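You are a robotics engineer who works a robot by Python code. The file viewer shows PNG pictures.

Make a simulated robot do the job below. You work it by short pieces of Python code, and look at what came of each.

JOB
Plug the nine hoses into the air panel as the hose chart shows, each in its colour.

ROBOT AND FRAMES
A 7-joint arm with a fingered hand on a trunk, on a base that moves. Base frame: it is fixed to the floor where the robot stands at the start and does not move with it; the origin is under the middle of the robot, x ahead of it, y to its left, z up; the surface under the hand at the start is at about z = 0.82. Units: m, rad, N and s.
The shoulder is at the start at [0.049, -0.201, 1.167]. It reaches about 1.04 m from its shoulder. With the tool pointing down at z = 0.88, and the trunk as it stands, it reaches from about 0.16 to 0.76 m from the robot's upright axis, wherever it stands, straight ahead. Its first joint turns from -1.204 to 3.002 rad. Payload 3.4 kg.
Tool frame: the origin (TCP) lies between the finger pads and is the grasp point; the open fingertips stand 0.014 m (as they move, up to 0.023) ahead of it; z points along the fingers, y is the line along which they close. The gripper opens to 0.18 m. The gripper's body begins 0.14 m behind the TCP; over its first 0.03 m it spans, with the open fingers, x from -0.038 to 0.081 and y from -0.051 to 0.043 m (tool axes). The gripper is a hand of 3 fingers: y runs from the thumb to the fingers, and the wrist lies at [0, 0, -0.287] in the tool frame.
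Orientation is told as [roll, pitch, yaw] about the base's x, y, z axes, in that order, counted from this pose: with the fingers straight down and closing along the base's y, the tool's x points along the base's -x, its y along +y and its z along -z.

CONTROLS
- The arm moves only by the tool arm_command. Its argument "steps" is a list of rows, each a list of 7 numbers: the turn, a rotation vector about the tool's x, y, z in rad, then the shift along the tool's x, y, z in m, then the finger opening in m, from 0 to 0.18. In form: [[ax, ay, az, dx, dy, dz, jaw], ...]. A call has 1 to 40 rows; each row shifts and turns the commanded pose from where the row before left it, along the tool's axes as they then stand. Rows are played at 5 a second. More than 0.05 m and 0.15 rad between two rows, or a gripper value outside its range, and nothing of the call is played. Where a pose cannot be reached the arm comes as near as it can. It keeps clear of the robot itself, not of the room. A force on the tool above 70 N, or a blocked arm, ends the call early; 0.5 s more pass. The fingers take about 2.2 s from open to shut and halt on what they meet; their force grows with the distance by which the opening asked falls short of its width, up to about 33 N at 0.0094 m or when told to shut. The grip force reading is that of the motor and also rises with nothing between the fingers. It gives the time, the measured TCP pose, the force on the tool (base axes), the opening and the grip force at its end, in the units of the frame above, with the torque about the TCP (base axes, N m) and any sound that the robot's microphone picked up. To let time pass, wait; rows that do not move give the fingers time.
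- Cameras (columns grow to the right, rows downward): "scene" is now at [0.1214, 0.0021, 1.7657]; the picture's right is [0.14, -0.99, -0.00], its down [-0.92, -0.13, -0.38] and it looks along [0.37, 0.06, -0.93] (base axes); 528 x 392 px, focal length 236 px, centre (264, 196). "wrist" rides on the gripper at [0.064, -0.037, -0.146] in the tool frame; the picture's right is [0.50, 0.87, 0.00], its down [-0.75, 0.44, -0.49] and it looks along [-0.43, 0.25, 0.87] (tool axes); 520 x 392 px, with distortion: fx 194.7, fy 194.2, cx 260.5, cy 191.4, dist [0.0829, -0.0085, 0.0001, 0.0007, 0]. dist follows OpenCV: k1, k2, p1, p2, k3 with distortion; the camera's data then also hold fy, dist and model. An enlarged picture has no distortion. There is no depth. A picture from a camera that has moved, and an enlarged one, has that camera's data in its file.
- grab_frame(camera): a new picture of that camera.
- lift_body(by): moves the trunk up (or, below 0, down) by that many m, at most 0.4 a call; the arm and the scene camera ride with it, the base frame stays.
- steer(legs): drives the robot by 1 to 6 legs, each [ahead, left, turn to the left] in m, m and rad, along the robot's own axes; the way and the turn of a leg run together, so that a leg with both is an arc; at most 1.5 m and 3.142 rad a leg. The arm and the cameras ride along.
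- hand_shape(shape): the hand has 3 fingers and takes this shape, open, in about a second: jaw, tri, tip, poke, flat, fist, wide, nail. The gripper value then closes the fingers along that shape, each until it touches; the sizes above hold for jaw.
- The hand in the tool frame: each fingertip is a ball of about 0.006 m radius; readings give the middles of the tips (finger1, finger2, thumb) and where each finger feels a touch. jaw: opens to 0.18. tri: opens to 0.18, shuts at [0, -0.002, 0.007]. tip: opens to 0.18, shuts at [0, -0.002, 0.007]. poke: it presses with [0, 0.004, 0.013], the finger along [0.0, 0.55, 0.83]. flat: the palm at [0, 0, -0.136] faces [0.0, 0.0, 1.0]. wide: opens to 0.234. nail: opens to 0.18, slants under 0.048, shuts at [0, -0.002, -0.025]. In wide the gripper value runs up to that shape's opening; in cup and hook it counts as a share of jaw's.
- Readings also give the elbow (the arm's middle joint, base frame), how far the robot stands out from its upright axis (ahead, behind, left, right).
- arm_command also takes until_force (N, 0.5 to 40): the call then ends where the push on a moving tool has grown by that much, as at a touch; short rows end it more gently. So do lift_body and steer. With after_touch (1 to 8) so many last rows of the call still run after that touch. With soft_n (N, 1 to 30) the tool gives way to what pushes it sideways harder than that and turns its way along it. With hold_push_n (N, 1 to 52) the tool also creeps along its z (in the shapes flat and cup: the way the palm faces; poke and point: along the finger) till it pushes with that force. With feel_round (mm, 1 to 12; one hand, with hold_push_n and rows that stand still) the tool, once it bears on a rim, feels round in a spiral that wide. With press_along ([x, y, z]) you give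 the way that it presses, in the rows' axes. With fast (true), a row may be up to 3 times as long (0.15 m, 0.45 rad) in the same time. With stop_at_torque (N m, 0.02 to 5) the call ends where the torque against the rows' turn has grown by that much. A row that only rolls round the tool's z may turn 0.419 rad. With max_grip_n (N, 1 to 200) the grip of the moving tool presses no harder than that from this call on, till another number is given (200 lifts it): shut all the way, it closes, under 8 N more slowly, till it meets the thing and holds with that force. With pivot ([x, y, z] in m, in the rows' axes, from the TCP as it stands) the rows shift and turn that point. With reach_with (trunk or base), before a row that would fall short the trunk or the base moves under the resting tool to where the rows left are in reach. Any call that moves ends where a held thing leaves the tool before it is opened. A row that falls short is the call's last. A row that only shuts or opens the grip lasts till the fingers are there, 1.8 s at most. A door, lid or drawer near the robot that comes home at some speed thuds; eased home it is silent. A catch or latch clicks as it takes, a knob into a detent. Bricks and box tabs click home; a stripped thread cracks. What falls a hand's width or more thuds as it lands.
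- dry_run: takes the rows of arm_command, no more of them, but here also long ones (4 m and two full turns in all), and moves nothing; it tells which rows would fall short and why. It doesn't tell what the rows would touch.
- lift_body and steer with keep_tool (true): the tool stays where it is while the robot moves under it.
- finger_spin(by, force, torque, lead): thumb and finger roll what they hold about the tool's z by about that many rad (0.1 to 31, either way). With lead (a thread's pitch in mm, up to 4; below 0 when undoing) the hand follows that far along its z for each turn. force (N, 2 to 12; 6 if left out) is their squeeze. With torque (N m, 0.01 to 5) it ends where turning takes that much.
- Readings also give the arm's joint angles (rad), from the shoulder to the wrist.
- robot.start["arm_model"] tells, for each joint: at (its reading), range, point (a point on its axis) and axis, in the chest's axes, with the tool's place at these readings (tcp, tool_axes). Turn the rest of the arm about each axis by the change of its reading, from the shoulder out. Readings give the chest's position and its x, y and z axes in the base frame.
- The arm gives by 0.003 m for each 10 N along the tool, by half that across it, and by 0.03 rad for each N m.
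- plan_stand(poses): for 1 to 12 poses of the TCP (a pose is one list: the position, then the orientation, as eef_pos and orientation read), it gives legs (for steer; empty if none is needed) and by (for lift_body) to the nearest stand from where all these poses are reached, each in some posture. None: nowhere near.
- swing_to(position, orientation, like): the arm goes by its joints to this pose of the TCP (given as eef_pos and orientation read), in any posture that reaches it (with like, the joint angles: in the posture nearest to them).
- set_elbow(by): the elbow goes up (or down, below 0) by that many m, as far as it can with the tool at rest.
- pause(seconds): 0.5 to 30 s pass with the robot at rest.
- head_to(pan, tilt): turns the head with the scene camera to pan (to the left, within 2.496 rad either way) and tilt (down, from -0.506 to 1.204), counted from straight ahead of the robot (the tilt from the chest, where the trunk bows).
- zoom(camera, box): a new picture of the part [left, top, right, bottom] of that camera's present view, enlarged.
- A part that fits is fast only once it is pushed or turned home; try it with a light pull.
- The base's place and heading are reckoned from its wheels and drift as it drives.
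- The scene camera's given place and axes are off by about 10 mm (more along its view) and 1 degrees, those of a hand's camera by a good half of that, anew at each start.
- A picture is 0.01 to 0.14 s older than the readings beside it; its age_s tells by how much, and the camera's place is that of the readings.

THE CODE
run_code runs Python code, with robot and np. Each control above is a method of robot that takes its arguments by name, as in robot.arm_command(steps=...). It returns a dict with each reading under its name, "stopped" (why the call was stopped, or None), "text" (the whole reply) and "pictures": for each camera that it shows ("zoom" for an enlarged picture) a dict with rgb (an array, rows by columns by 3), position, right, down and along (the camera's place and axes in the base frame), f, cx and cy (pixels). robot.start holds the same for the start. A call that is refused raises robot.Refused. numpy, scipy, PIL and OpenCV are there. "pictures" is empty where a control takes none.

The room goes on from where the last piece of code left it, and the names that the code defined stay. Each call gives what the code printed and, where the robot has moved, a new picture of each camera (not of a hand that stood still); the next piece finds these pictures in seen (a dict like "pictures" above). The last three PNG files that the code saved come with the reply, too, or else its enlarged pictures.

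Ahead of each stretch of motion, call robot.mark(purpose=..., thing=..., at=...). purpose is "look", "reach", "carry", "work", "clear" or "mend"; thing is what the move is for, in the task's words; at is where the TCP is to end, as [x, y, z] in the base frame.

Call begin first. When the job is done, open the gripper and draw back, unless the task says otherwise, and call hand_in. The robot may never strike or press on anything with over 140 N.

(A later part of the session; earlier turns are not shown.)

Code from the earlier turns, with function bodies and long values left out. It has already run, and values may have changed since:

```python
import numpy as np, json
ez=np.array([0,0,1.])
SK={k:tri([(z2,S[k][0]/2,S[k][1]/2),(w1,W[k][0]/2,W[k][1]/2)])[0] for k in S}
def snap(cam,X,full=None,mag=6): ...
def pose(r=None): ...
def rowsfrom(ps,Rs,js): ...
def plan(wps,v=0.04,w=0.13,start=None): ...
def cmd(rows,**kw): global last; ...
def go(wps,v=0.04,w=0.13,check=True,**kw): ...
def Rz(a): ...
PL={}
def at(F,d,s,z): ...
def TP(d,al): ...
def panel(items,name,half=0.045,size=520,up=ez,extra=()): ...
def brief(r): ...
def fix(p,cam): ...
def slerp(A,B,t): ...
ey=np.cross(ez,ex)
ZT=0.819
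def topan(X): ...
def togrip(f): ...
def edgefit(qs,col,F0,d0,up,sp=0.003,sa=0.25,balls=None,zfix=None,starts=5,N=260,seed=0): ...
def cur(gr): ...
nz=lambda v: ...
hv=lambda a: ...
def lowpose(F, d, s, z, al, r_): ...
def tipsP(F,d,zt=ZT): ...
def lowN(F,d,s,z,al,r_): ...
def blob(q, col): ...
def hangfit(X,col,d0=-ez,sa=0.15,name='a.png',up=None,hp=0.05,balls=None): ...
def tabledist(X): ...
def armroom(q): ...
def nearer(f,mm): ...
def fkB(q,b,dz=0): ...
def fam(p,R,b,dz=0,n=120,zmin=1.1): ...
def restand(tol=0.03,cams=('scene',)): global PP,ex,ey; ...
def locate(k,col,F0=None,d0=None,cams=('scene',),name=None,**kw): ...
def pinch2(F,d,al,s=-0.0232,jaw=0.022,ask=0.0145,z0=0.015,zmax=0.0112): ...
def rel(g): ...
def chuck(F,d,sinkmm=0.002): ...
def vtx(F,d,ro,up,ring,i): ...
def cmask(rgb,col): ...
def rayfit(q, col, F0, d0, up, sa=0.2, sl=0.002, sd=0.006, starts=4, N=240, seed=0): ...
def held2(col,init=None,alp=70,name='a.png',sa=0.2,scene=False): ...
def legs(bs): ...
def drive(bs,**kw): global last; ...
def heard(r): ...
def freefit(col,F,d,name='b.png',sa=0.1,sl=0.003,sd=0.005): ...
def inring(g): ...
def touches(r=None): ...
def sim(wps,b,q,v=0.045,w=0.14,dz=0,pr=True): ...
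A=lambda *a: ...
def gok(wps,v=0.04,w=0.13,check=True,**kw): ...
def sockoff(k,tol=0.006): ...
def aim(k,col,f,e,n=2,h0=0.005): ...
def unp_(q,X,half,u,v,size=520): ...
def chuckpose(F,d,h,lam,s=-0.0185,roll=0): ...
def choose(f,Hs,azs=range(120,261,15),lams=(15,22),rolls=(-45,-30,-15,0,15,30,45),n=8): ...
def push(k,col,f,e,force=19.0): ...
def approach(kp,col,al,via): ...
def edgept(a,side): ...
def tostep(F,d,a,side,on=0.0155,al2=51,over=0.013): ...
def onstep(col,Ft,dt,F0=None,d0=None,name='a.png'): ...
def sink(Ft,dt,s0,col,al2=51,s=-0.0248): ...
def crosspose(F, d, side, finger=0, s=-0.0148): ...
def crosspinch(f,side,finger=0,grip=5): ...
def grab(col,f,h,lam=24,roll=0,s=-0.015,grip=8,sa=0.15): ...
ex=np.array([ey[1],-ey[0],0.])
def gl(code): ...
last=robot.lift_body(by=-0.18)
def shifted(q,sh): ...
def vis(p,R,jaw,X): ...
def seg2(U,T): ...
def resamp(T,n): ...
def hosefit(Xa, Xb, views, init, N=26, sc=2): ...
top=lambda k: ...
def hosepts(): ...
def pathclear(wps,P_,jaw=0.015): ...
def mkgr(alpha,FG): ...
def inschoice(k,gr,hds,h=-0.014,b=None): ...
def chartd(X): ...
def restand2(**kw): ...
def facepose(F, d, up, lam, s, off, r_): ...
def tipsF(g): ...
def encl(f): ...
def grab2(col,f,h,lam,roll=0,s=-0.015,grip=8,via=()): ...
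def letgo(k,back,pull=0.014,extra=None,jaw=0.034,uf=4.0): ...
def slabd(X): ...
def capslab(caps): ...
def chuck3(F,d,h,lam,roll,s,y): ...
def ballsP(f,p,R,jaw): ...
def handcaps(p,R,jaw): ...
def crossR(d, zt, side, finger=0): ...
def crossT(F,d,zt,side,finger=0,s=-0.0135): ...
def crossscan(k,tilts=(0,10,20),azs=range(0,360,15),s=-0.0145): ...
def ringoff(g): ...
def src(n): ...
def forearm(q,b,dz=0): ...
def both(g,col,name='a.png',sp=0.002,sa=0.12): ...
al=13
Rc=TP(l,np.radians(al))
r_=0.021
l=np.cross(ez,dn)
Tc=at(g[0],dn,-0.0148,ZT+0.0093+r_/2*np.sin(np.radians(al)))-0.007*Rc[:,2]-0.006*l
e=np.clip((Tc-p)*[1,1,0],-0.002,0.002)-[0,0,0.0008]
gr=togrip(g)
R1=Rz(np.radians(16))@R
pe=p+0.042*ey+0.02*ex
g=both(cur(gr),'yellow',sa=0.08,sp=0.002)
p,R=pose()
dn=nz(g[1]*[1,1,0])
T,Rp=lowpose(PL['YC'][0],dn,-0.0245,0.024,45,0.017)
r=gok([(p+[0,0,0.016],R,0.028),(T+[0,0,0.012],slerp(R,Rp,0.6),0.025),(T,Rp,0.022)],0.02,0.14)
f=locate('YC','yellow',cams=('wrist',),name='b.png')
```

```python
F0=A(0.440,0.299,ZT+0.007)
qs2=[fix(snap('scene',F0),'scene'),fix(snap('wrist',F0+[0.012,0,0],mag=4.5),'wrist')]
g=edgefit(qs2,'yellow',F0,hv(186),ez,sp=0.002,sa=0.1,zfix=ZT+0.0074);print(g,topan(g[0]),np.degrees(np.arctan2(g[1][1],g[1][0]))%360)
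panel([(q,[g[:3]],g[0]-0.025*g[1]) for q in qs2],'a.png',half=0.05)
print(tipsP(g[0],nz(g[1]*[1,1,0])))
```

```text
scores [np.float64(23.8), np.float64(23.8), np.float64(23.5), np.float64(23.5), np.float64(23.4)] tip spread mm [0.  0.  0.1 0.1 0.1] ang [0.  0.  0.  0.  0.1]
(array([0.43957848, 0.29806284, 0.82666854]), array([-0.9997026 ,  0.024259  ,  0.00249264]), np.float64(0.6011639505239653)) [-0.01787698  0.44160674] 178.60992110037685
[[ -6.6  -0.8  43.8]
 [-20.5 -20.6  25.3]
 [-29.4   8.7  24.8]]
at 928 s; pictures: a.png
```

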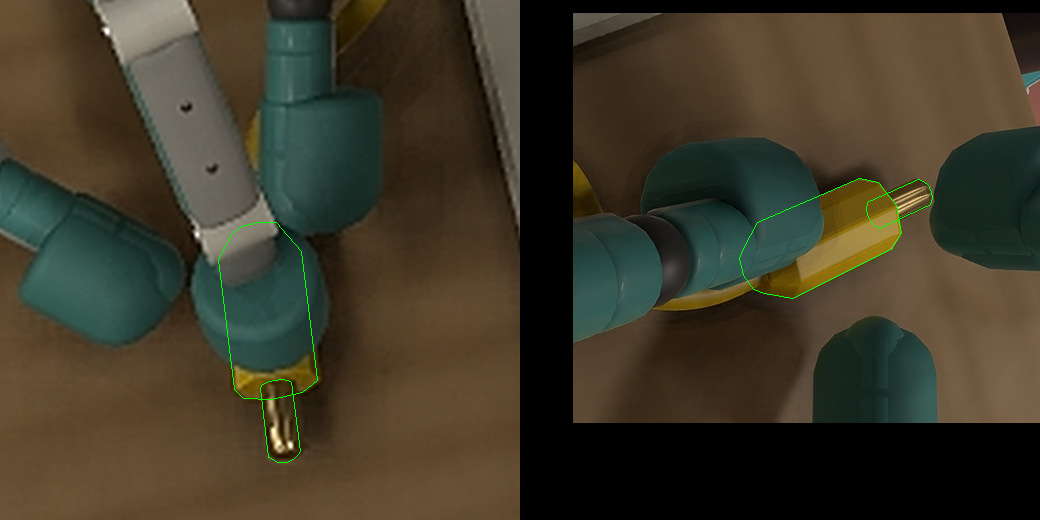

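```python
F,d=g[0],hv(181);F=F+0.0005*np.cross(ez,d)
ok=pinch2(F,d,45,s=-0.0238);print(ok,touches())
g=both((F,d),'yellow',sa=0.05,sp=0.0015);print(encl(g))
```

```text
went 3 rows; err mm [-0.3  0.3 -0.1] deg [-0.2  0.1  0.3] F [-0.2, 0.0, 0.9] stop None q [1.785, 0.227, -1.988, 1.346, 2.48, -1.604, -1.07]
went 6 rows; err mm [-1.2  0.3  4.6] deg [-0.1 -0.1  0.3] F [-0.2, 0.7, 1.2] stop stopped in row 6: the force on the tool changed by as much as was asked; the commanded pose now lies on the row's line, as far along as the tool got q [1.773, 0.223, -1.984, 1.337, 2.471, -1.609, -1.073]
  p [0.4611, 0.2983, 0.8386] F [-0.2, 0.7, 1.2] T [0.01, 0.03, 0.03] w 0.0228 g 0.0
  tipsG [[0.3, -18.2, 7.3], [14.6, 8.4, 6.6], [-14.4, 8.9, 7.5]]
  touchG [None, None, [-14.5, 12.4, 13.9]]
  > stopped in row 6: the force on the tool changed by as much as was asked; the commanded pose now lies on the row's line, as far along as the tool got
[[ -3.5  -0.8  27.3]
 [-22.9 -14.9   9. ]
 [-22.4  14.    8. ]]
  p [0.4628, 0.2999, 0.8382] F [-0.4, -0.2, 0.3] T [0.02, -0.03, 0.02] w 0.0162 g 3.3
  tipsG [[0.3, -10.5, 4.6], [12.1, 5.5, 6.9], [-11.6, 7.1, 6.6]]
  > mean force: [-0.32, -0.42, 0.53]
  touchG [[1.6, -7.8, 11.1], [7.6, 5.3, 6.8], [-7.4, 6.4, 6.3]]
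[[-12.5  -2.2  23.4]
 [-22.3 -14.   10.4]
 [-23.5   9.7   9.5]]
True 3
scores [np.float64(4.7), np.float64(4.7), np.float64(4.7), np.float64(4.6), np.float64(4.4)] tip spread mm [0.  0.1 0.1 0.1 0.1] ang [0.  0.2 0.  0.2 0.1]
heading 177.8 pitch 0.0 F [0.438  0.2981 0.8276] balls [[-14.0, -2.5, 23.4], [-23.1, -14.8, 10.4], [-25.6, 8.8, 9.5]]
-1.3
at 932 s; pictures: scene, wrist, a.png
```

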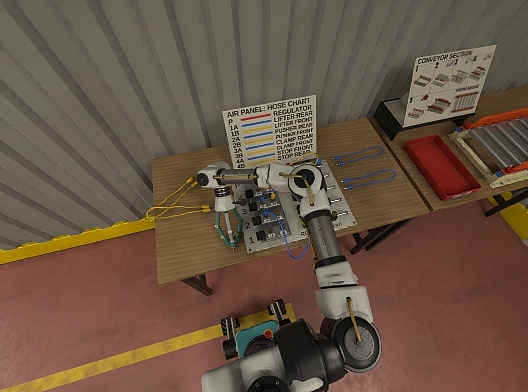

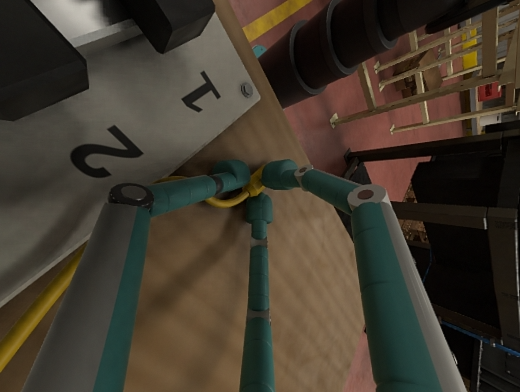

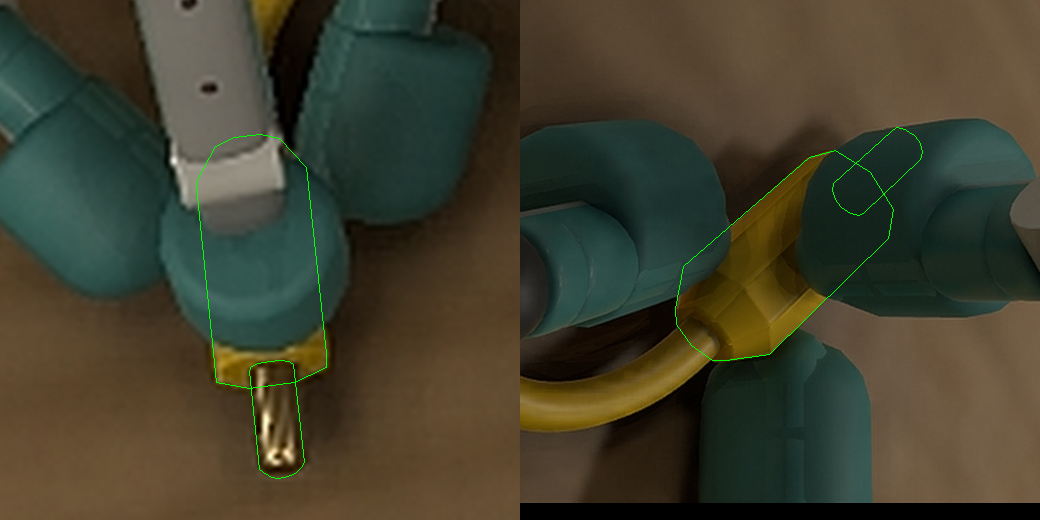

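```python
p,R=pose();tb=np.array([p+R@np.array(t) for t in last['fingertips']]);mid=tb[1:].mean(0);d=hv(179.5)
Fp=at(mid,d,0.0238,ZT+0.0075);gr=togrip((Fp,d));mT=R.T@(mid-p)
aS=0.02;dt=-ey;Ft=edgept(aS,1)+0.0145*dt;R2=TP(dt,np.radians(51))
Te=at(Ft,dt,-0.0238,ZT+0.0205)-R2@mT
Rm_=TP(hv(222),np.radians(47));Rn_=TP(hv(262),np.radians(50))
W=[(p+[0,0.002,0.010],R,None),(A(0.485,0.345,p[2]+0.012),Rm_,None),(Te+[0.004,0.04,0.006],Rn_,None),(Te+[0,0.004,0.004],R2,None),(Te,R2,None,0.008)]
robot.mark(purpose='carry',thing='hose plug onto the plate edge, to grip it all round',at=Te.tolist())
r=gok(W,v=0.016,w=0.11,check=False);brief(r)
print(tipsP(Ft,dt))
g=both(cur(gr),'yellow',sa=0.08,sp=0.002);print(encl(g),'on plate mm',round((g[0]-edgept(aS,1))@dt*1000,1))
```

```text
went 17 rows; err mm [-0.2 -3.7  0.4] deg [ 0.3  0.1 -0.3] F [0.9, 0.1, 0.4] stop None q [1.864, -0.119, -2.122, 1.696, 1.862, -1.871, -1.943]
  p [0.4801, 0.2533, 0.849] F [0.9, 0.1, 0.4] T [0.02, -0.02, -0.02] w 0.016 g 3.0
  tipsG [[0.3, -10.5, 4.6], [12.1, 5.5, 6.9], [-11.6, 7.1, 6.6]]
  touchG [None, [8.5, 5.3, 7.9], [-7.1, 6.1, 5.9]]
[[-11.3  -0.4  35.4]
 [-19.4 -12.2  21.4]
 [-20.7  11.5  20.4]]
scores [np.float64(15.7), np.float64(15.6), np.float64(15.3), np.float64(15.1), np.float64(13.0)] tip spread mm [0.  0.  0.2 0.1 0.5] ang [0.  0.1 0.3 0.3 0.3]
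heading 268.4 pitch 6.5 F [0.4796 0.2276 0.8426] balls [[-15.5, 0.5, 35.4], [-22.6, -12.0, 21.4], [-26.0, 11.5, 20.4]]
-0.1 on plate mm 18.6
at 936 s; pictures: scene, wrist, a.png
```

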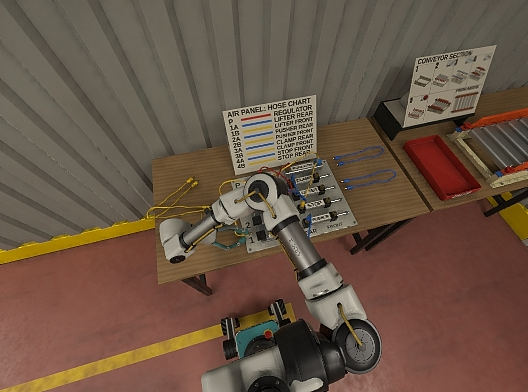

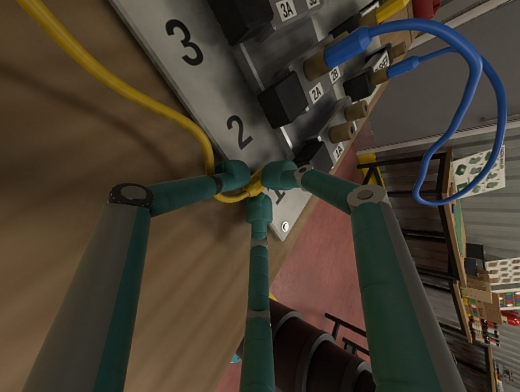

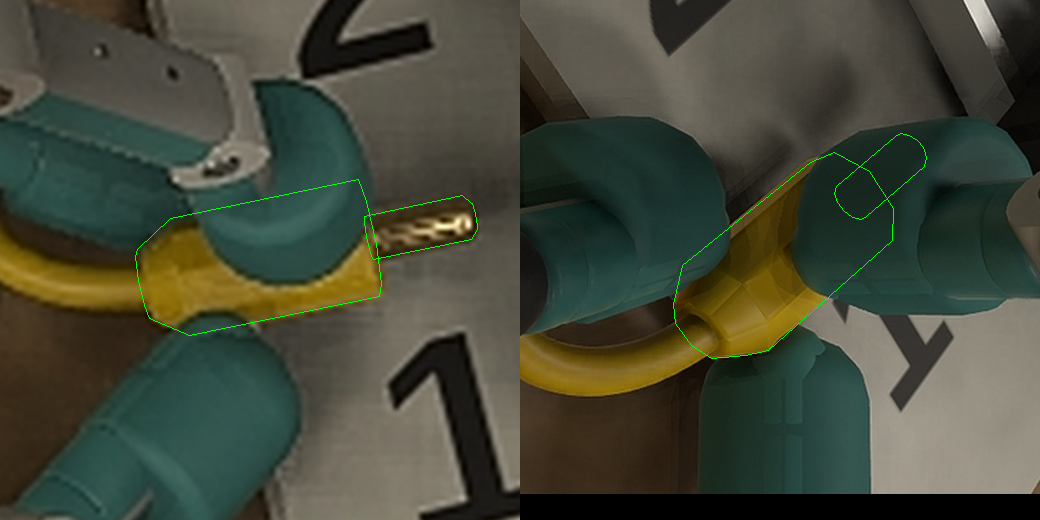

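```python
p,R=pose()
robot.mark(purpose='reach',thing='yellow hose plug, all round',at=(p-[0,0,0.01]).tolist())
r=go([(p-0.0032*dt-[0,0,0.003],R,None),(p-0.004*dt-[0,0,0.012],R,None)],v=0.0018,until_force=7,check=False);brief(r)
print(tipsP(Ft,dt))
g=both(g,'yellow',sa=0.08,sp=0.003);print(encl(g),'on plate mm',round((g[0]-edgept(aS,1))@dt*1000,1))
```

```text
went 8 rows; err mm [1.3 1.6 5.3] deg [ 0.1  0.  -0. ] F [-0.5, -0.9, 2.2] stop stopped in row 8: the force on the tool changed by as much as was asked; the commanded pose now lies on the row's line, as far along as the tool got q [1.848, -0.131, -2.124, 1.676, 1.855, -1.876, -1.946]
  p [0.4812, 0.2589, 0.8423] F [-0.5, -0.9, 2.2] T [-0.02, 0.0, -0.04] w 0.0146 g 3.9
  tipsG [[-0.1, -10.9, 5.6], [12.7, 3.8, 6.3], [-11.3, 6.0, 7.5]]
  touchG [[2.2, -9.7, 11.4], [8.0, 3.9, 6.5], [-7.0, 6.3, 6.0]]
  > stopped in row 8: the force on the tool changed by as much as was asked; the commanded pose now lies on the row's line, as far along as the tool got
[[-15.8   1.4  28.4]
 [-24.3 -11.4  16.4]
 [-24.9  12.6  14. ]]
scores [np.float64(16.4), np.float64(16.0), np.float64(15.9), np.float64(15.9), np.float64(12.5)] tip spread mm [0.  0.1 0.1 0.1 0.5] ang [0.  0.1 0.1 0.2 0.6]
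heading 269.3 pitch 5.6 F [0.4809 0.2307 0.8367] balls [[-17.0, 0.9, 28.4], [-24.6, -12.4, 16.4], [-26.9, 11.5, 14.0]]
0.0 on plate mm 15.6
at 939 s; pictures: scene, wrist, a.png
```

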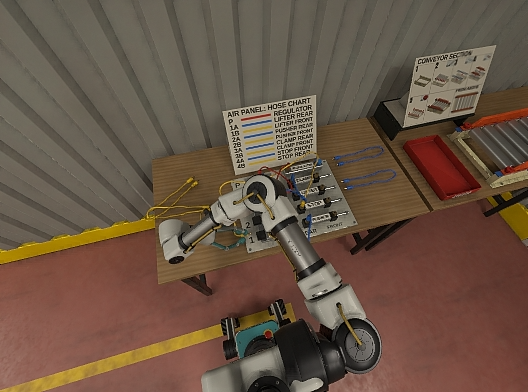

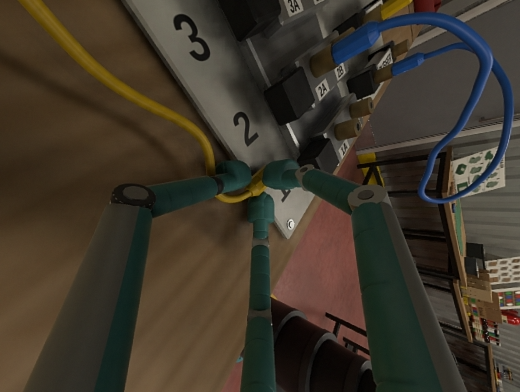

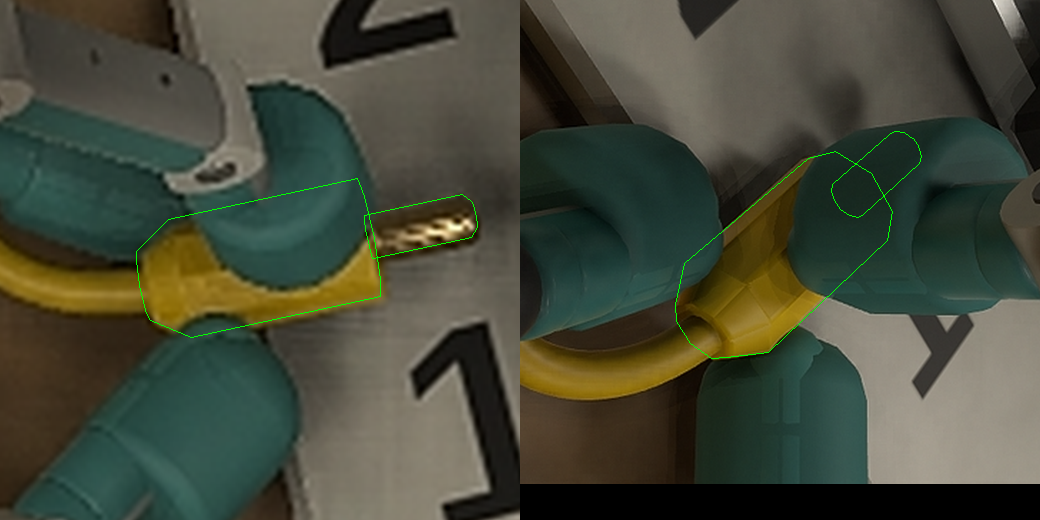

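```python
p,R=pose();tb=np.array([p+R@np.array(t) for t in last['fingertips']]);mid=tb[1:].mean(0);mT=R.T@(mid-p);gr=togrip(g)
E0=edgept(aS,1);R44=TP(dt,np.radians(44))
def forF(Rn,on,z): return at(E0,dt,on,ZT+z)-Rn@gr[0]
Ta=forF(R,0.004,0.0195);Tb=forF(R44,-0.003,0.0150);Tc=forF(R44,-0.0015,0.0130);Td=forF(R44,0.0055,0.0130)
print([(T_+R44@mT)[2]-ZT for T_ in (Tb,Tc)])
robot.mark(purpose='mend',thing='yellow hose plug, set it back in the pinch against the plate edge',at=Td.tolist())
r=gok([(p+[0,0.002,0.002],R,None),(Ta,R,None),(Tb,R44,None),(Tc,R44,None,0.003)],v=0.006,w=0.06,check=False);brief(r)
g=both(cur(gr),'yellow',sa=0.06,sp=0.002);print(encl(g),'on plate mm',round((g[0]-E0)@dt*1000,1))
```

```text
[np.float64(0.0158746959367424), np.float64(0.013874695936742398)]
went 6 rows; err mm [-0.5  0.4  1.5] deg [-0.3 -0.  -0.4] F [0.0, -1.0, 2.4] stop None q [1.864, -0.07, -2.061, 1.728, 1.833, -1.805, -1.943]
  p [0.4807, 0.2755, 0.8427] F [0.0, -1.0, 2.4] T [-0.09, -0.02, -0.02] w 0.0145 g 0.5
  tipsG [[0.3, -14.5, 6.3], [12.6, 6.0, 7.9], [-13.0, 7.1, 8.3]]
  touchG [[3.0, -13.6, 14.1], [8.5, 5.9, 7.7], [-7.1, 7.3, 6.8]]
scores [np.float64(25.2), np.float64(24.8), np.float64(24.7), np.float64(24.5), np.float64(24.1)] tip spread mm [0.  0.2 0.1 0.2 0.2] ang [0.  0.3 0.1 0.5 0.5]
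heading 267.2 pitch 6.9 F [0.4785 0.2491 0.8343] balls [[-11.7, 2.3, 29.1], [-23.9, -11.5, 13.8], [-27.4, 13.9, 12.8]]
-1.2 on plate mm -2.8
at 940 s; pictures: scene, wrist, a.png
```

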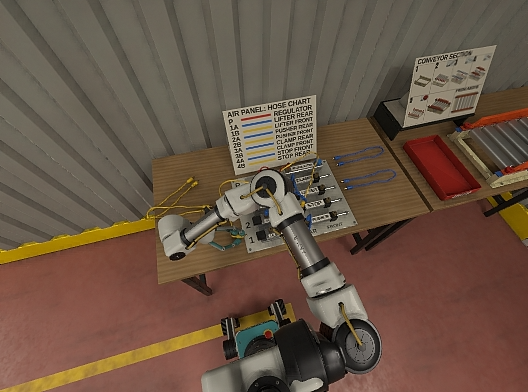

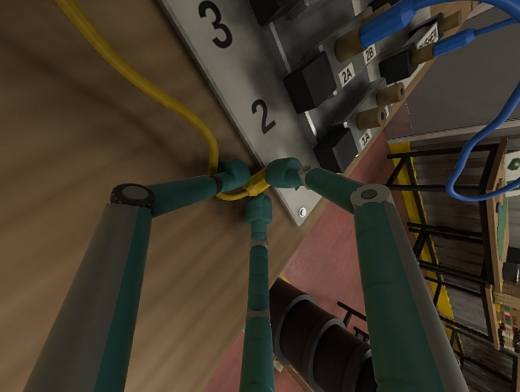

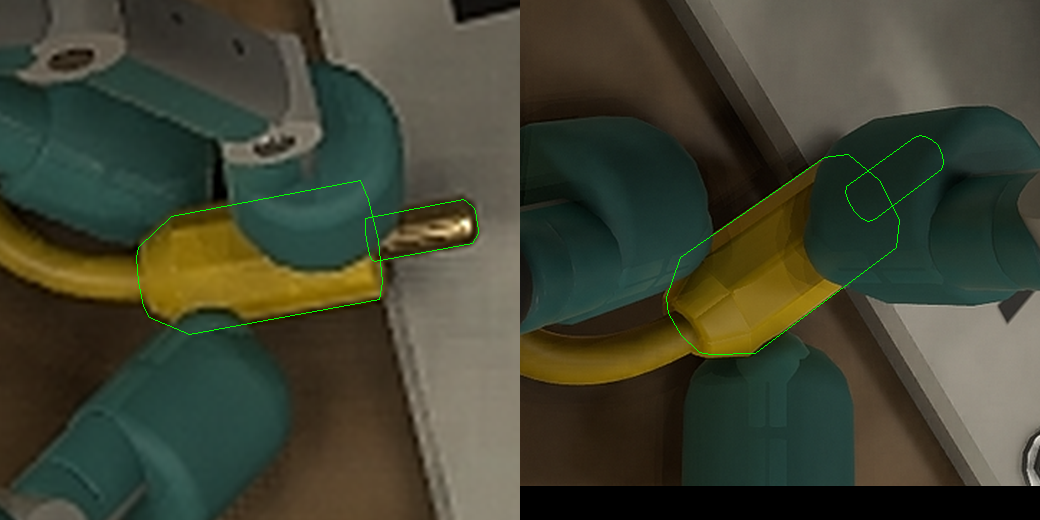

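```python
p,R=pose()
r=cmd(rowsfrom([p,p+[0,0,0.001],p-0.002*dt+[0,0,0.001],p-0.004*dt+[0,0,0.0005]],[R]*4,[0,0,0,0]),max_grip_n=2);brief(r)
g=both((g[0]-0.004*dt-[0,0,0.002],nz(g[1]*[1,1,0])),'yellow',sa=0.1,sp=0.002);print(encl(g),'on plate mm',round((g[0]-E0)@dt*1000+3,1))
```

```text
p [0.4802, 0.2796, 0.8412] F [0.2, 0.4, -0.2] T [-0.02, 0.03, -0.01] w 0.0122 g 2.3
  tipsG [[-0.8, -11.2, 7.2], [12.1, 5.7, 7.7], [-11.9, 6.6, 8.0]]
  touchG [[0.8, -8.6, 10.7], [7.5, 5.8, 8.4], [-7.3, 8.0, 7.2]]
scores [np.float64(29.7), np.float64(29.6), np.float64(29.5), np.float64(29.3), np.float64(29.2)] tip spread mm [0.  0.1 0.2 0.4 0.4] ang [0.  0.1 0.3 0.4 0.4]
heading 267.1 pitch 1.0 F [0.4784 0.2519 0.8311] balls [[-14.9, 2.7, 24.7], [-25.2, -11.5, 12.7], [-28.4, 12.2, 11.8]]
-0.7 on plate mm -2.6
at 941 s; pictures: scene, wrist, a.png
```

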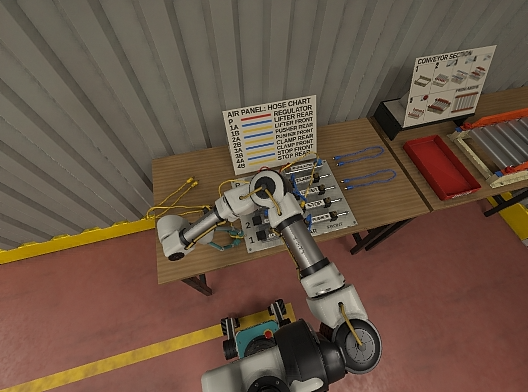

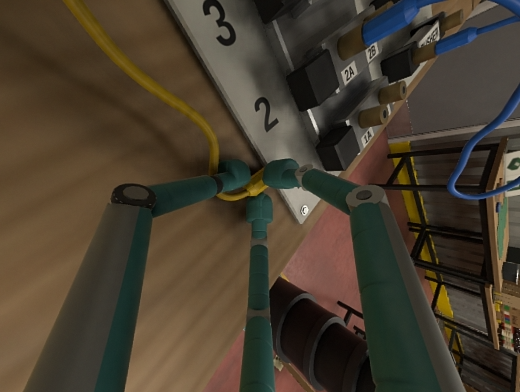

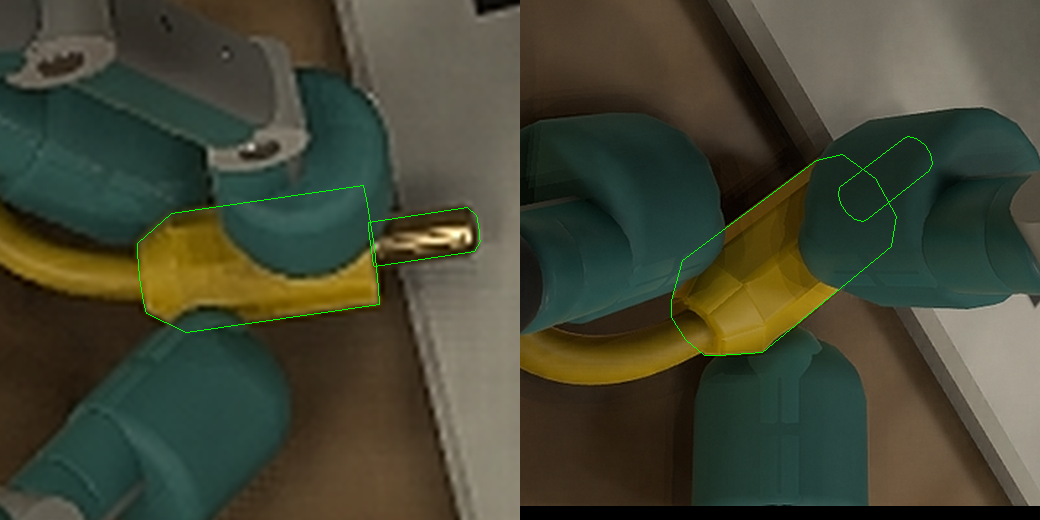

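```python
p,R=pose()
r=go([(p+0.0095*dt,R,0.0)],v=0.0016,until_force=10,max_grip_n=1.3,check=False);brief(r)
g=both((g[0]+0.0026*dt,g[1]),'yellow',sa=0.1,sp=0.002);print(encl(g),'on plate mm',round((g[0]-E0)@dt*1000+3,1))
```

```text
went 6 rows; err mm [0.  0.5 1.2] deg [-0.1  0.1  0.1] F [-0.4, 2.7, 0.9] stop None q [1.866, -0.052, -2.059, 1.744, 1.826, -1.801, -1.941]
  p [0.4808, 0.2706, 0.8424] F [-0.4, 2.7, 0.9] T [0.06, 0.01, -0.02] w 0.0114 g 1.3
  tipsG [[-0.3, -10.2, 6.9], [11.1, 6.5, 8.0], [-11.7, 6.6, 7.3]]
  touchG [None, [7.6, 6.0, 8.8], [-7.1, 5.7, 7.0]]
scores [np.float64(25.9), np.float64(25.8), np.float64(25.8), np.float64(25.8), np.float64(25.7)] tip spread mm [0.  0.2 0.1 0.  0. ] ang [0.  0.2 0.1 0.1 0.1]
heading 265.4 pitch 1.7 F [0.4786 0.2502 0.8308] balls [[-8.5, 2.6, 25.4], [-18.2, -10.3, 13.1], [-22.0, 12.1, 13.5]]
-2.2 on plate mm -0.9
at 943 s; pictures: scene, wrist, a.png
```

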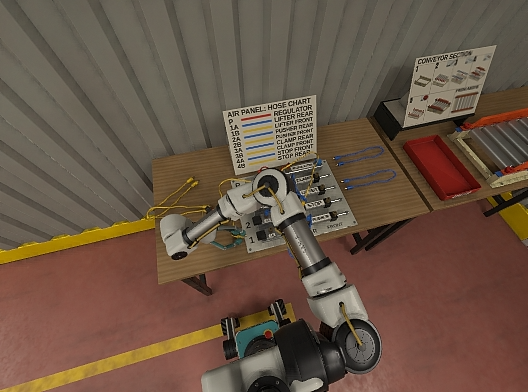

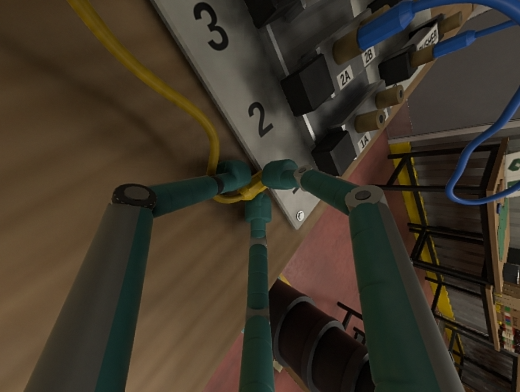

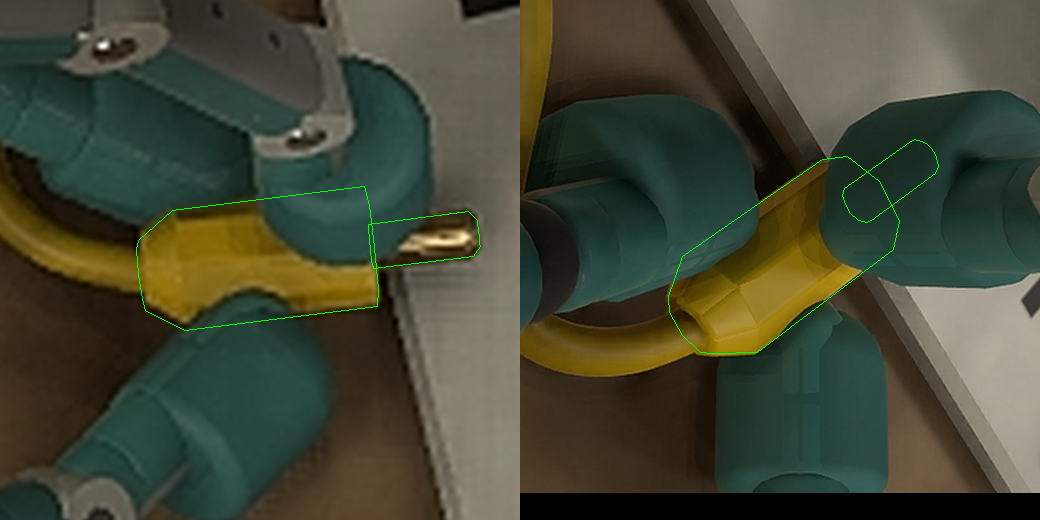

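```python
p,R=pose();tb=np.array([p+R@np.array(t) for t in last['fingertips']]);mid=tb[1:].mean(0);mT=R.T@(mid-p);gr=togrip(g)
E1=E0-0.0025*dt      # the real edge
R2=TP(hv(273.5+4),np.radians(49))
def forM(Rn,behind,z): return at(E1,dt,-behind,ZT+z)-Rn@mT
robot.mark(purpose='carry',thing='hose plug onto the plate edge, to grip it all round',at=forM(R2,0.006,0.017).tolist())
r=gok([(p-0.001*dt+[0,0,0.007],R,0.0),(forM(R2,0.013,0.0235),R2,0.0),(forM(R2,0.006,0.0215),R2,0.0,0.004)],v=0.007,w=0.08,check=False,max_grip_n=3);brief(r)
p,R=pose();tb=np.array([p+R@np.array(t) for t in last['fingertips']]);bh=-(tb[1:].mean(0)-E1)@dt;print('behind',bh)
r=go([(p+(bh-0.006)*dt-[0,0,0.003],R,0.0),(p+(bh-0.006)*dt-[0,0,0.009],R,0.0)],v=0.0018,until_force=6,check=False);brief(r)
g=both(cur(gr),'yellow',sa=0.1,sp=0.002);print(encl(g),'on plate mm',round((g[0]-E1)@dt*1000,1))
```

```text
went 5 rows; err mm [-0.5 -1.9  1. ] deg [0.2 0.2 0.1] F [0.0, 0.2, 0.6] stop None q [1.923, -0.12, -2.152, 1.765, 1.862, -1.789, -1.969]
  p [0.4792, 0.2544, 0.8515] F [0.0, 0.2, 0.6] T [-0.01, -0.04, -0.05] w 0.0103 g 2.5
  tipsG [[-1.0, -7.9, 6.6], [11.7, 5.6, 7.5], [-10.7, 5.1, 6.5]]
  touchG [[0.6, -4.2, 10.1], [8.1, 4.8, 8.6], [-6.3, 5.6, 7.4]]
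behind 0.003772473124025443
went 6 rows; err mm [1.1 1.2 2.2] deg [0.2 0.  0.1] F [0.6, 1.1, 2.6] stop stopped in row 6: the force on the tool changed by as much as was asked; the commanded pose now lies on the row's line, as far along as the tool got q [1.908, -0.129, -2.155, 1.751, 1.854, -1.791, -1.969]
  p [0.4802, 0.2578, 0.8447] F [0.6, 1.1, 2.6] T [-0.05, -0.04, -0.03] w 0.0106 g 3.3
  tipsG [[-0.7, -9.4, 6.4], [12.3, 3.5, 7.9], [-10.7, 5.1, 6.5]]
  touchG [[3.7, -7.1, 12.5], [9.3, 3.9, 8.0], [-6.4, 5.5, 7.4]]
  > stopped in row 6: the force on the tool changed by as much as was asked; the commanded pose now lies on the row's line, as far along as the tool got
scores [np.float64(12.5), np.float64(11.6), np.float64(11.4), np.float64(9.6), np.float64(7.1)] tip spread mm [0.  0.2 0.1 0.4 5.6] ang [ 0.   0.1  0.4  0.8 14.1]
heading 269.5 pitch 5.0 F [0.4786 0.234  0.8382] balls [[-13.0, 3.5, 28.7], [-18.5, -10.3, 17.9], [-23.7, 12.2, 17.6]]
-0.6 on plate mm 14.7
at 946 s; pictures: scene, wrist, a.png
```

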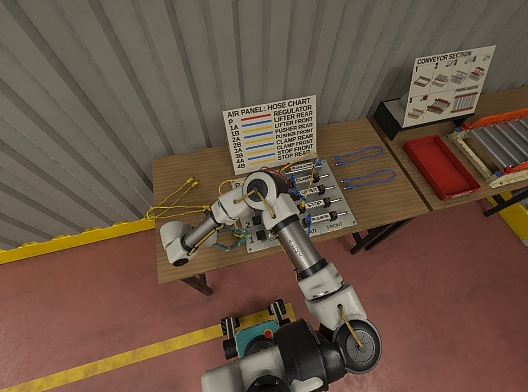

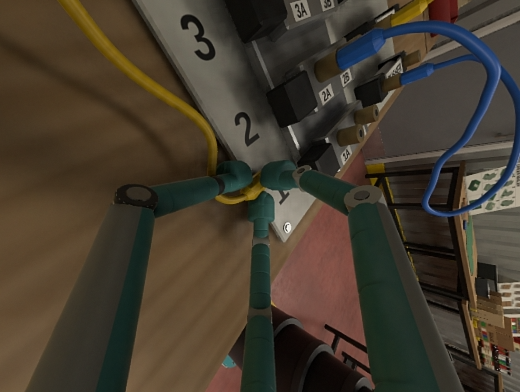

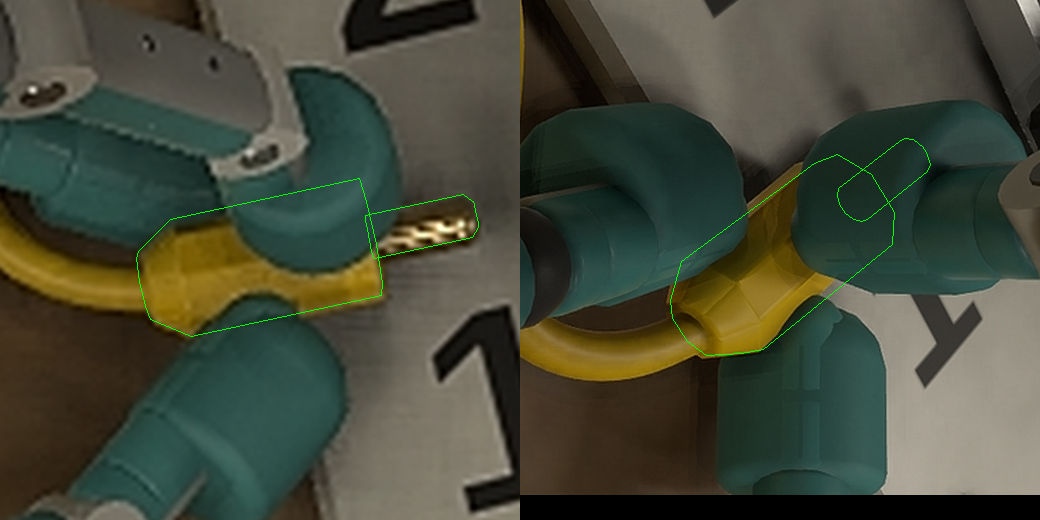

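```python
p,R=pose();R3=TP(hv(273.5-1),np.radians(51))
tb=np.array([p+R@np.array(t) for t in last['fingertips']]);mid=tb[1:].mean(0);mT=R.T@(mid-p)
Tn=mid-0.001*dt-[0,0,0.0058]-R3@mT
robot.mark(purpose='reach',thing='yellow hose plug, all round',at=Tn.tolist())
r=go([(Tn,R3,0.0)],v=0.001,w=0.02,until_force=12,max_grip_n=1.2,check=False);brief(r)
g=both(g,'yellow',sa=0.1,sp=0.002);print(encl(g),'on plate mm',round((g[0]-E1)@dt*1000,1))
```

```text
went 6 rows; err mm [-0.7 -0.9  5.3] deg [ 0.3 -0.2 -0.2] F [0.6, 1.0, 9.7] stop None q [1.876, -0.15, -2.161, 1.662, 1.897, -1.829, -1.962]
  p [0.4797, 0.2581, 0.8441] F [0.6, 1.0, 9.7] T [-0.12, -0.05, -0.03] w 0.0105 g 1.3
  tipsG [[1.0, -11.8, 6.8], [13.6, 2.5, 7.8], [-9.6, 5.6, 6.8]]
  touchG [[2.2, -10.3, 12.0], [10.2, 2.3, 8.2], [-6.2, 5.3, 6.9]]
scores [np.float64(22.5), np.float64(22.5), np.float64(22.4), np.float64(22.4), np.float64(22.4)] tip spread mm [0.  0.1 0.1 0.1 0.1] ang [0.  0.1 0.1 0.  0.1]
heading 268.7 pitch 1.3 F [0.4782 0.2342 0.8363] balls [[-11.3, 0.9, 30.0], [-18.5, -12.3, 18.3], [-22.8, 10.6, 16.4]]
-0.3 on plate mm 14.5
at 948 s; pictures: scene, wrist, a.png
```

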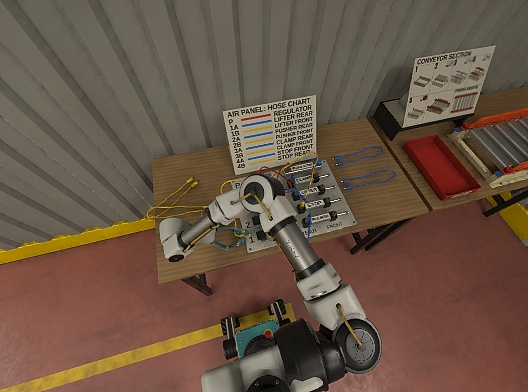

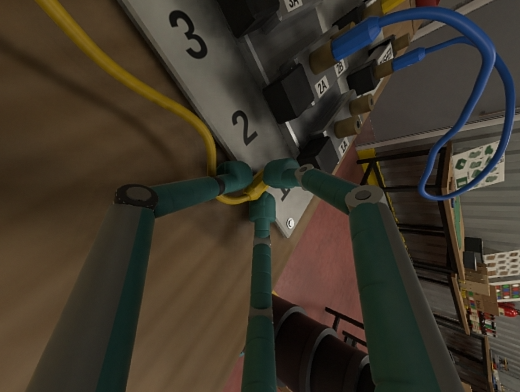

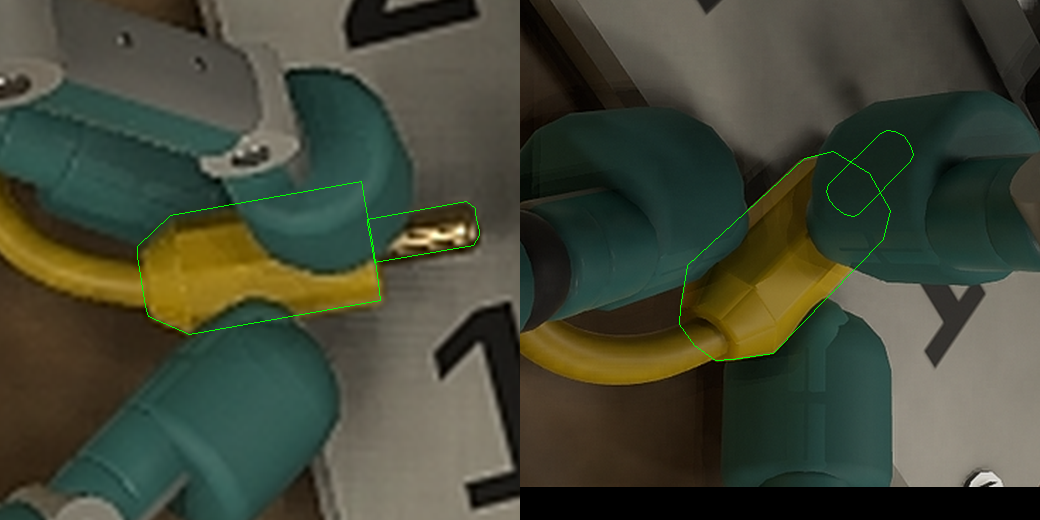

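```python
p,R=pose()
r=cmd(rowsfrom([p,p-0.0024*dt,p-0.003*dt-[0,0,0.0005],p-0.003*dt-[0,0,0.0008]],[R]*4,[0,0.018,0.018,0.018]));brief(r)
g=both(g,'yellow',sa=0.1,sp=0.002);print(encl(g),'on plate mm',round((g[0]-E1)@dt*1000,1))
```

```text
p [0.4795, 0.2606, 0.8393] F [0.4, -0.6, 1.0] T [-0.02, -0.04, -0.03] w 0.0188 g 0.0
  tipsG [[0.1, -16.2, 7.3], [13.4, 8.8, 7.5], [-13.4, 7.8, 6.3]]
  touchG [[2.2, -13.3, 10.9], None, None]
scores [np.float64(36.6), np.float64(36.5), np.float64(36.5), np.float64(36.2), np.float64(36.2)] tip spread mm [0.  0.2 0.2 0.1 0.1] ang [0.  0.3 0.3 0.1 0.1]
heading 253.0 pitch 6.0 F [0.4728 0.2386 0.8365] balls [[-8.0, 5.3, 28.3], [-18.2, -12.5, 8.8], [-27.5, 12.6, 10.2]]
5.3 on plate mm 9.7
at 949 s; pictures: scene, wrist, a.png
```

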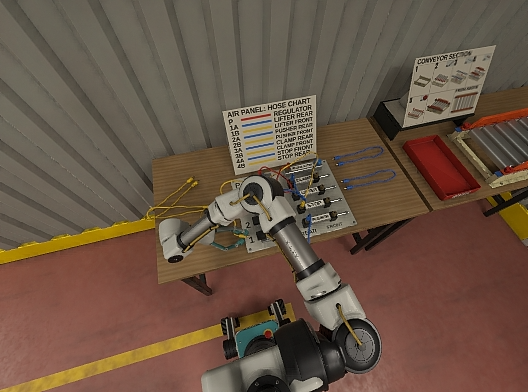

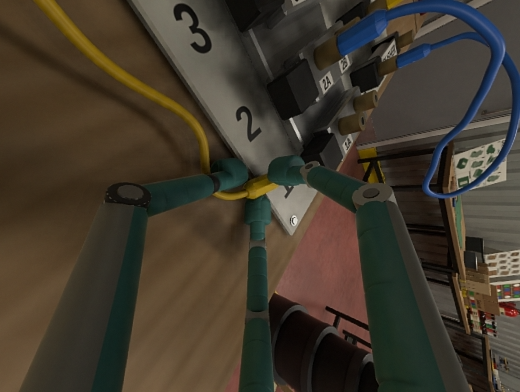

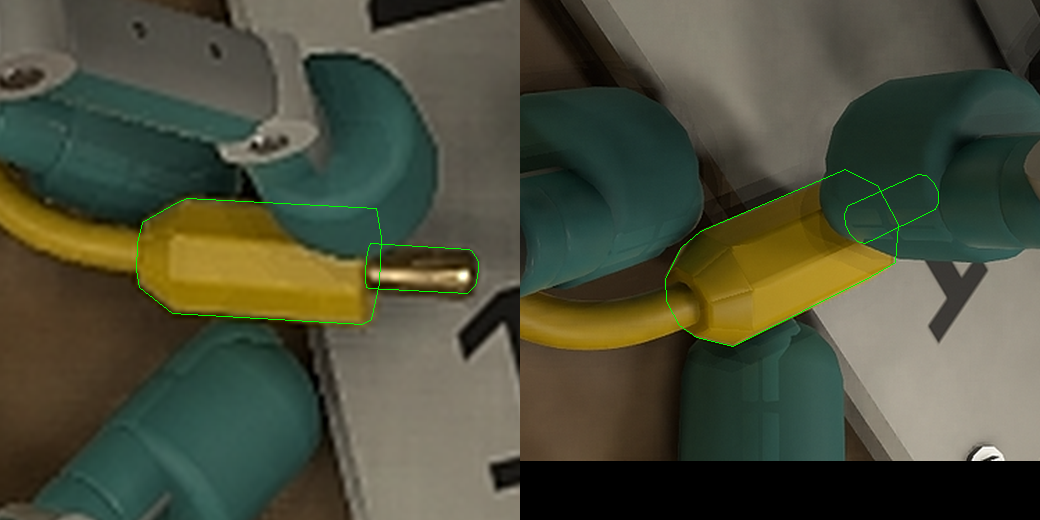

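```python
p,R=pose();tb=np.array([p+R@np.array(t) for t in last['fingertips']]);c=tb[1]
def yawed(a,dz): Q=Rz(np.radians(a));return c+Q@(p-c)+[0,0,dz],Q@R
W_=[yawed(0,0),yawed(-5,0.0004),yawed(-9,0.0004),yawed(-9,0),yawed(-9,-0.0008)]
r=cmd(rowsfrom([w[0] for w in W_],[w[1] for w in W_],[0,0.018,0.018,0.0,0.0]),max_grip_n=5);brief(r)
g=both(g,'yellow',sa=0.1,sp=0.002,name='b.png');f=held2('yellow',init=g[:2],scene=False);print(encl(f))
```

```text
p [0.4793, 0.2606, 0.8389] F [0.6, 2.9, 0.6] T [0.01, 0.04, 0.01] w 0.0142 g 4.9
  tipsG [[-2.2, -14.9, 5.9], [11.4, 6.0, 7.0], [-10.3, 5.7, 6.6]]
  touchG [[0.7, -13.9, 11.8], [8.0, 3.2, 7.1], [-9.8, 4.6, 8.4]]
scores [np.float64(33.3), np.float64(33.1), np.float64(33.1), np.float64(32.4), np.float64(32.4)] tip spread mm [0.  0.1 0.4 0.3 0.2] ang [0.  0.3 0.6 0.4 0.2]
heading 247.5 pitch 3.1 F [0.4695 0.239  0.837 ] balls [[-10.9, 6.9, 27.7], [-18.9, -9.8, 10.9], [-25.0, 11.0, 11.2]]
scores [27.2, 27.2, 27.2, 27.0] ang [0.  0.2 0.  0.2] k 0.967 | tilt 83.1 G: F [ 7.5 -8.3 18.6] alpha 58.4 side 19.7 ball dist [13.9 11.3 12.3] ball s [-10.2 -15.  -22.5]
5.4
at 951 s; pictures: scene, wrist, b.png, a.png
```

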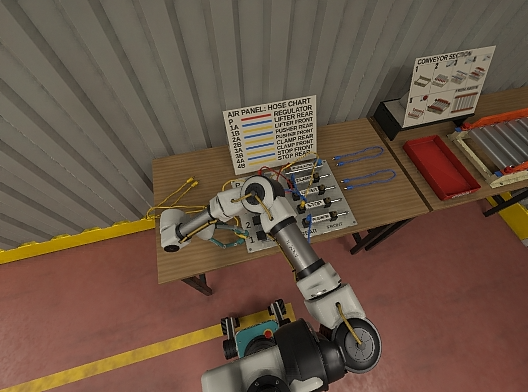

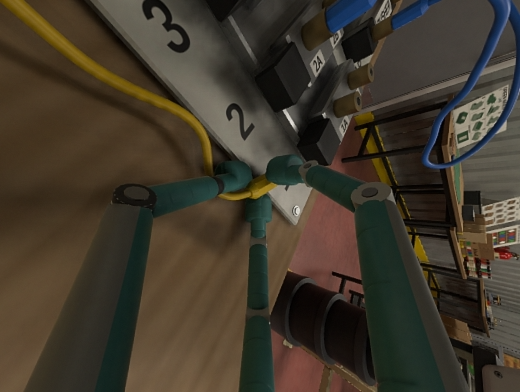

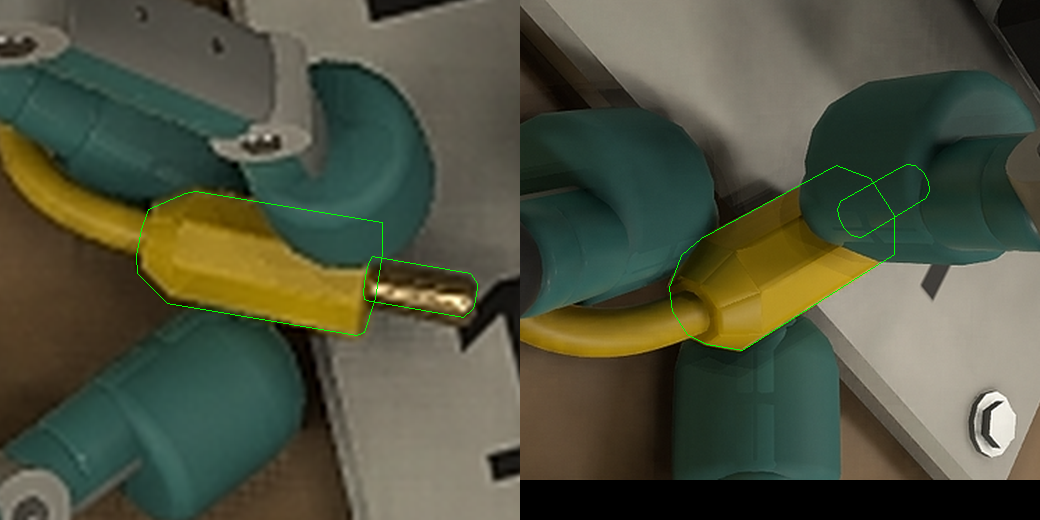

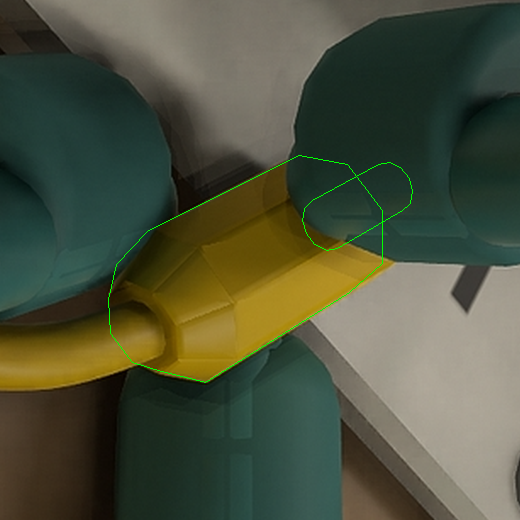

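```python
gr=togrip(g);p,R=pose()
robot.mark(purpose='carry',thing='yellow hose plug to CLAMP FRONT',at=(SK['CF']+[0,0,0.03]).tolist())
r=gok([(p+[0,0.003,0.012],R,0.0),(p+[0.01,0.02,0.05],TP(hv(238),np.radians(36)),0.0)],v=0.016,check=False,max_grip_n=7);brief(r)
f=held2('yellow',init=cur(gr),scene=True);print(encl(f))
```

```text
went 5 rows; err mm [-1.5 -1.4  0.6] deg [0.2 0.2 0.2] F [0.0, 0.6, 0.3] stop None q [1.969, 0.035, -2.025, 1.531, 2.171, -1.74, -1.682]
  p [0.4878, 0.2792, 0.8895] F [0.0, 0.6, 0.3] T [-0.01, -0.02, -0.02] w 0.0132 g 4.8
  tipsG [[-1.5, -13.0, 7.1], [11.3, 5.8, 8.3], [-9.3, 5.0, 7.0]]
  touchG [[0.1, -10.8, 10.2], [8.7, 4.6, 8.6], [-5.9, 4.7, 5.1]]
scores [21.4, 20.1, 19.8, 18.2] ang [0.  3.5 2.5 1.2] k 0.971 | tilt 62.3 G: F [ 5.4 -6.5 23.8] alpha 65.4 side 18.9 ball dist [13.1 12.7  8.2] ball s [-14.  -16.2 -23.8]
4.5
at 953 s; pictures: scene, wrist, a.png
```

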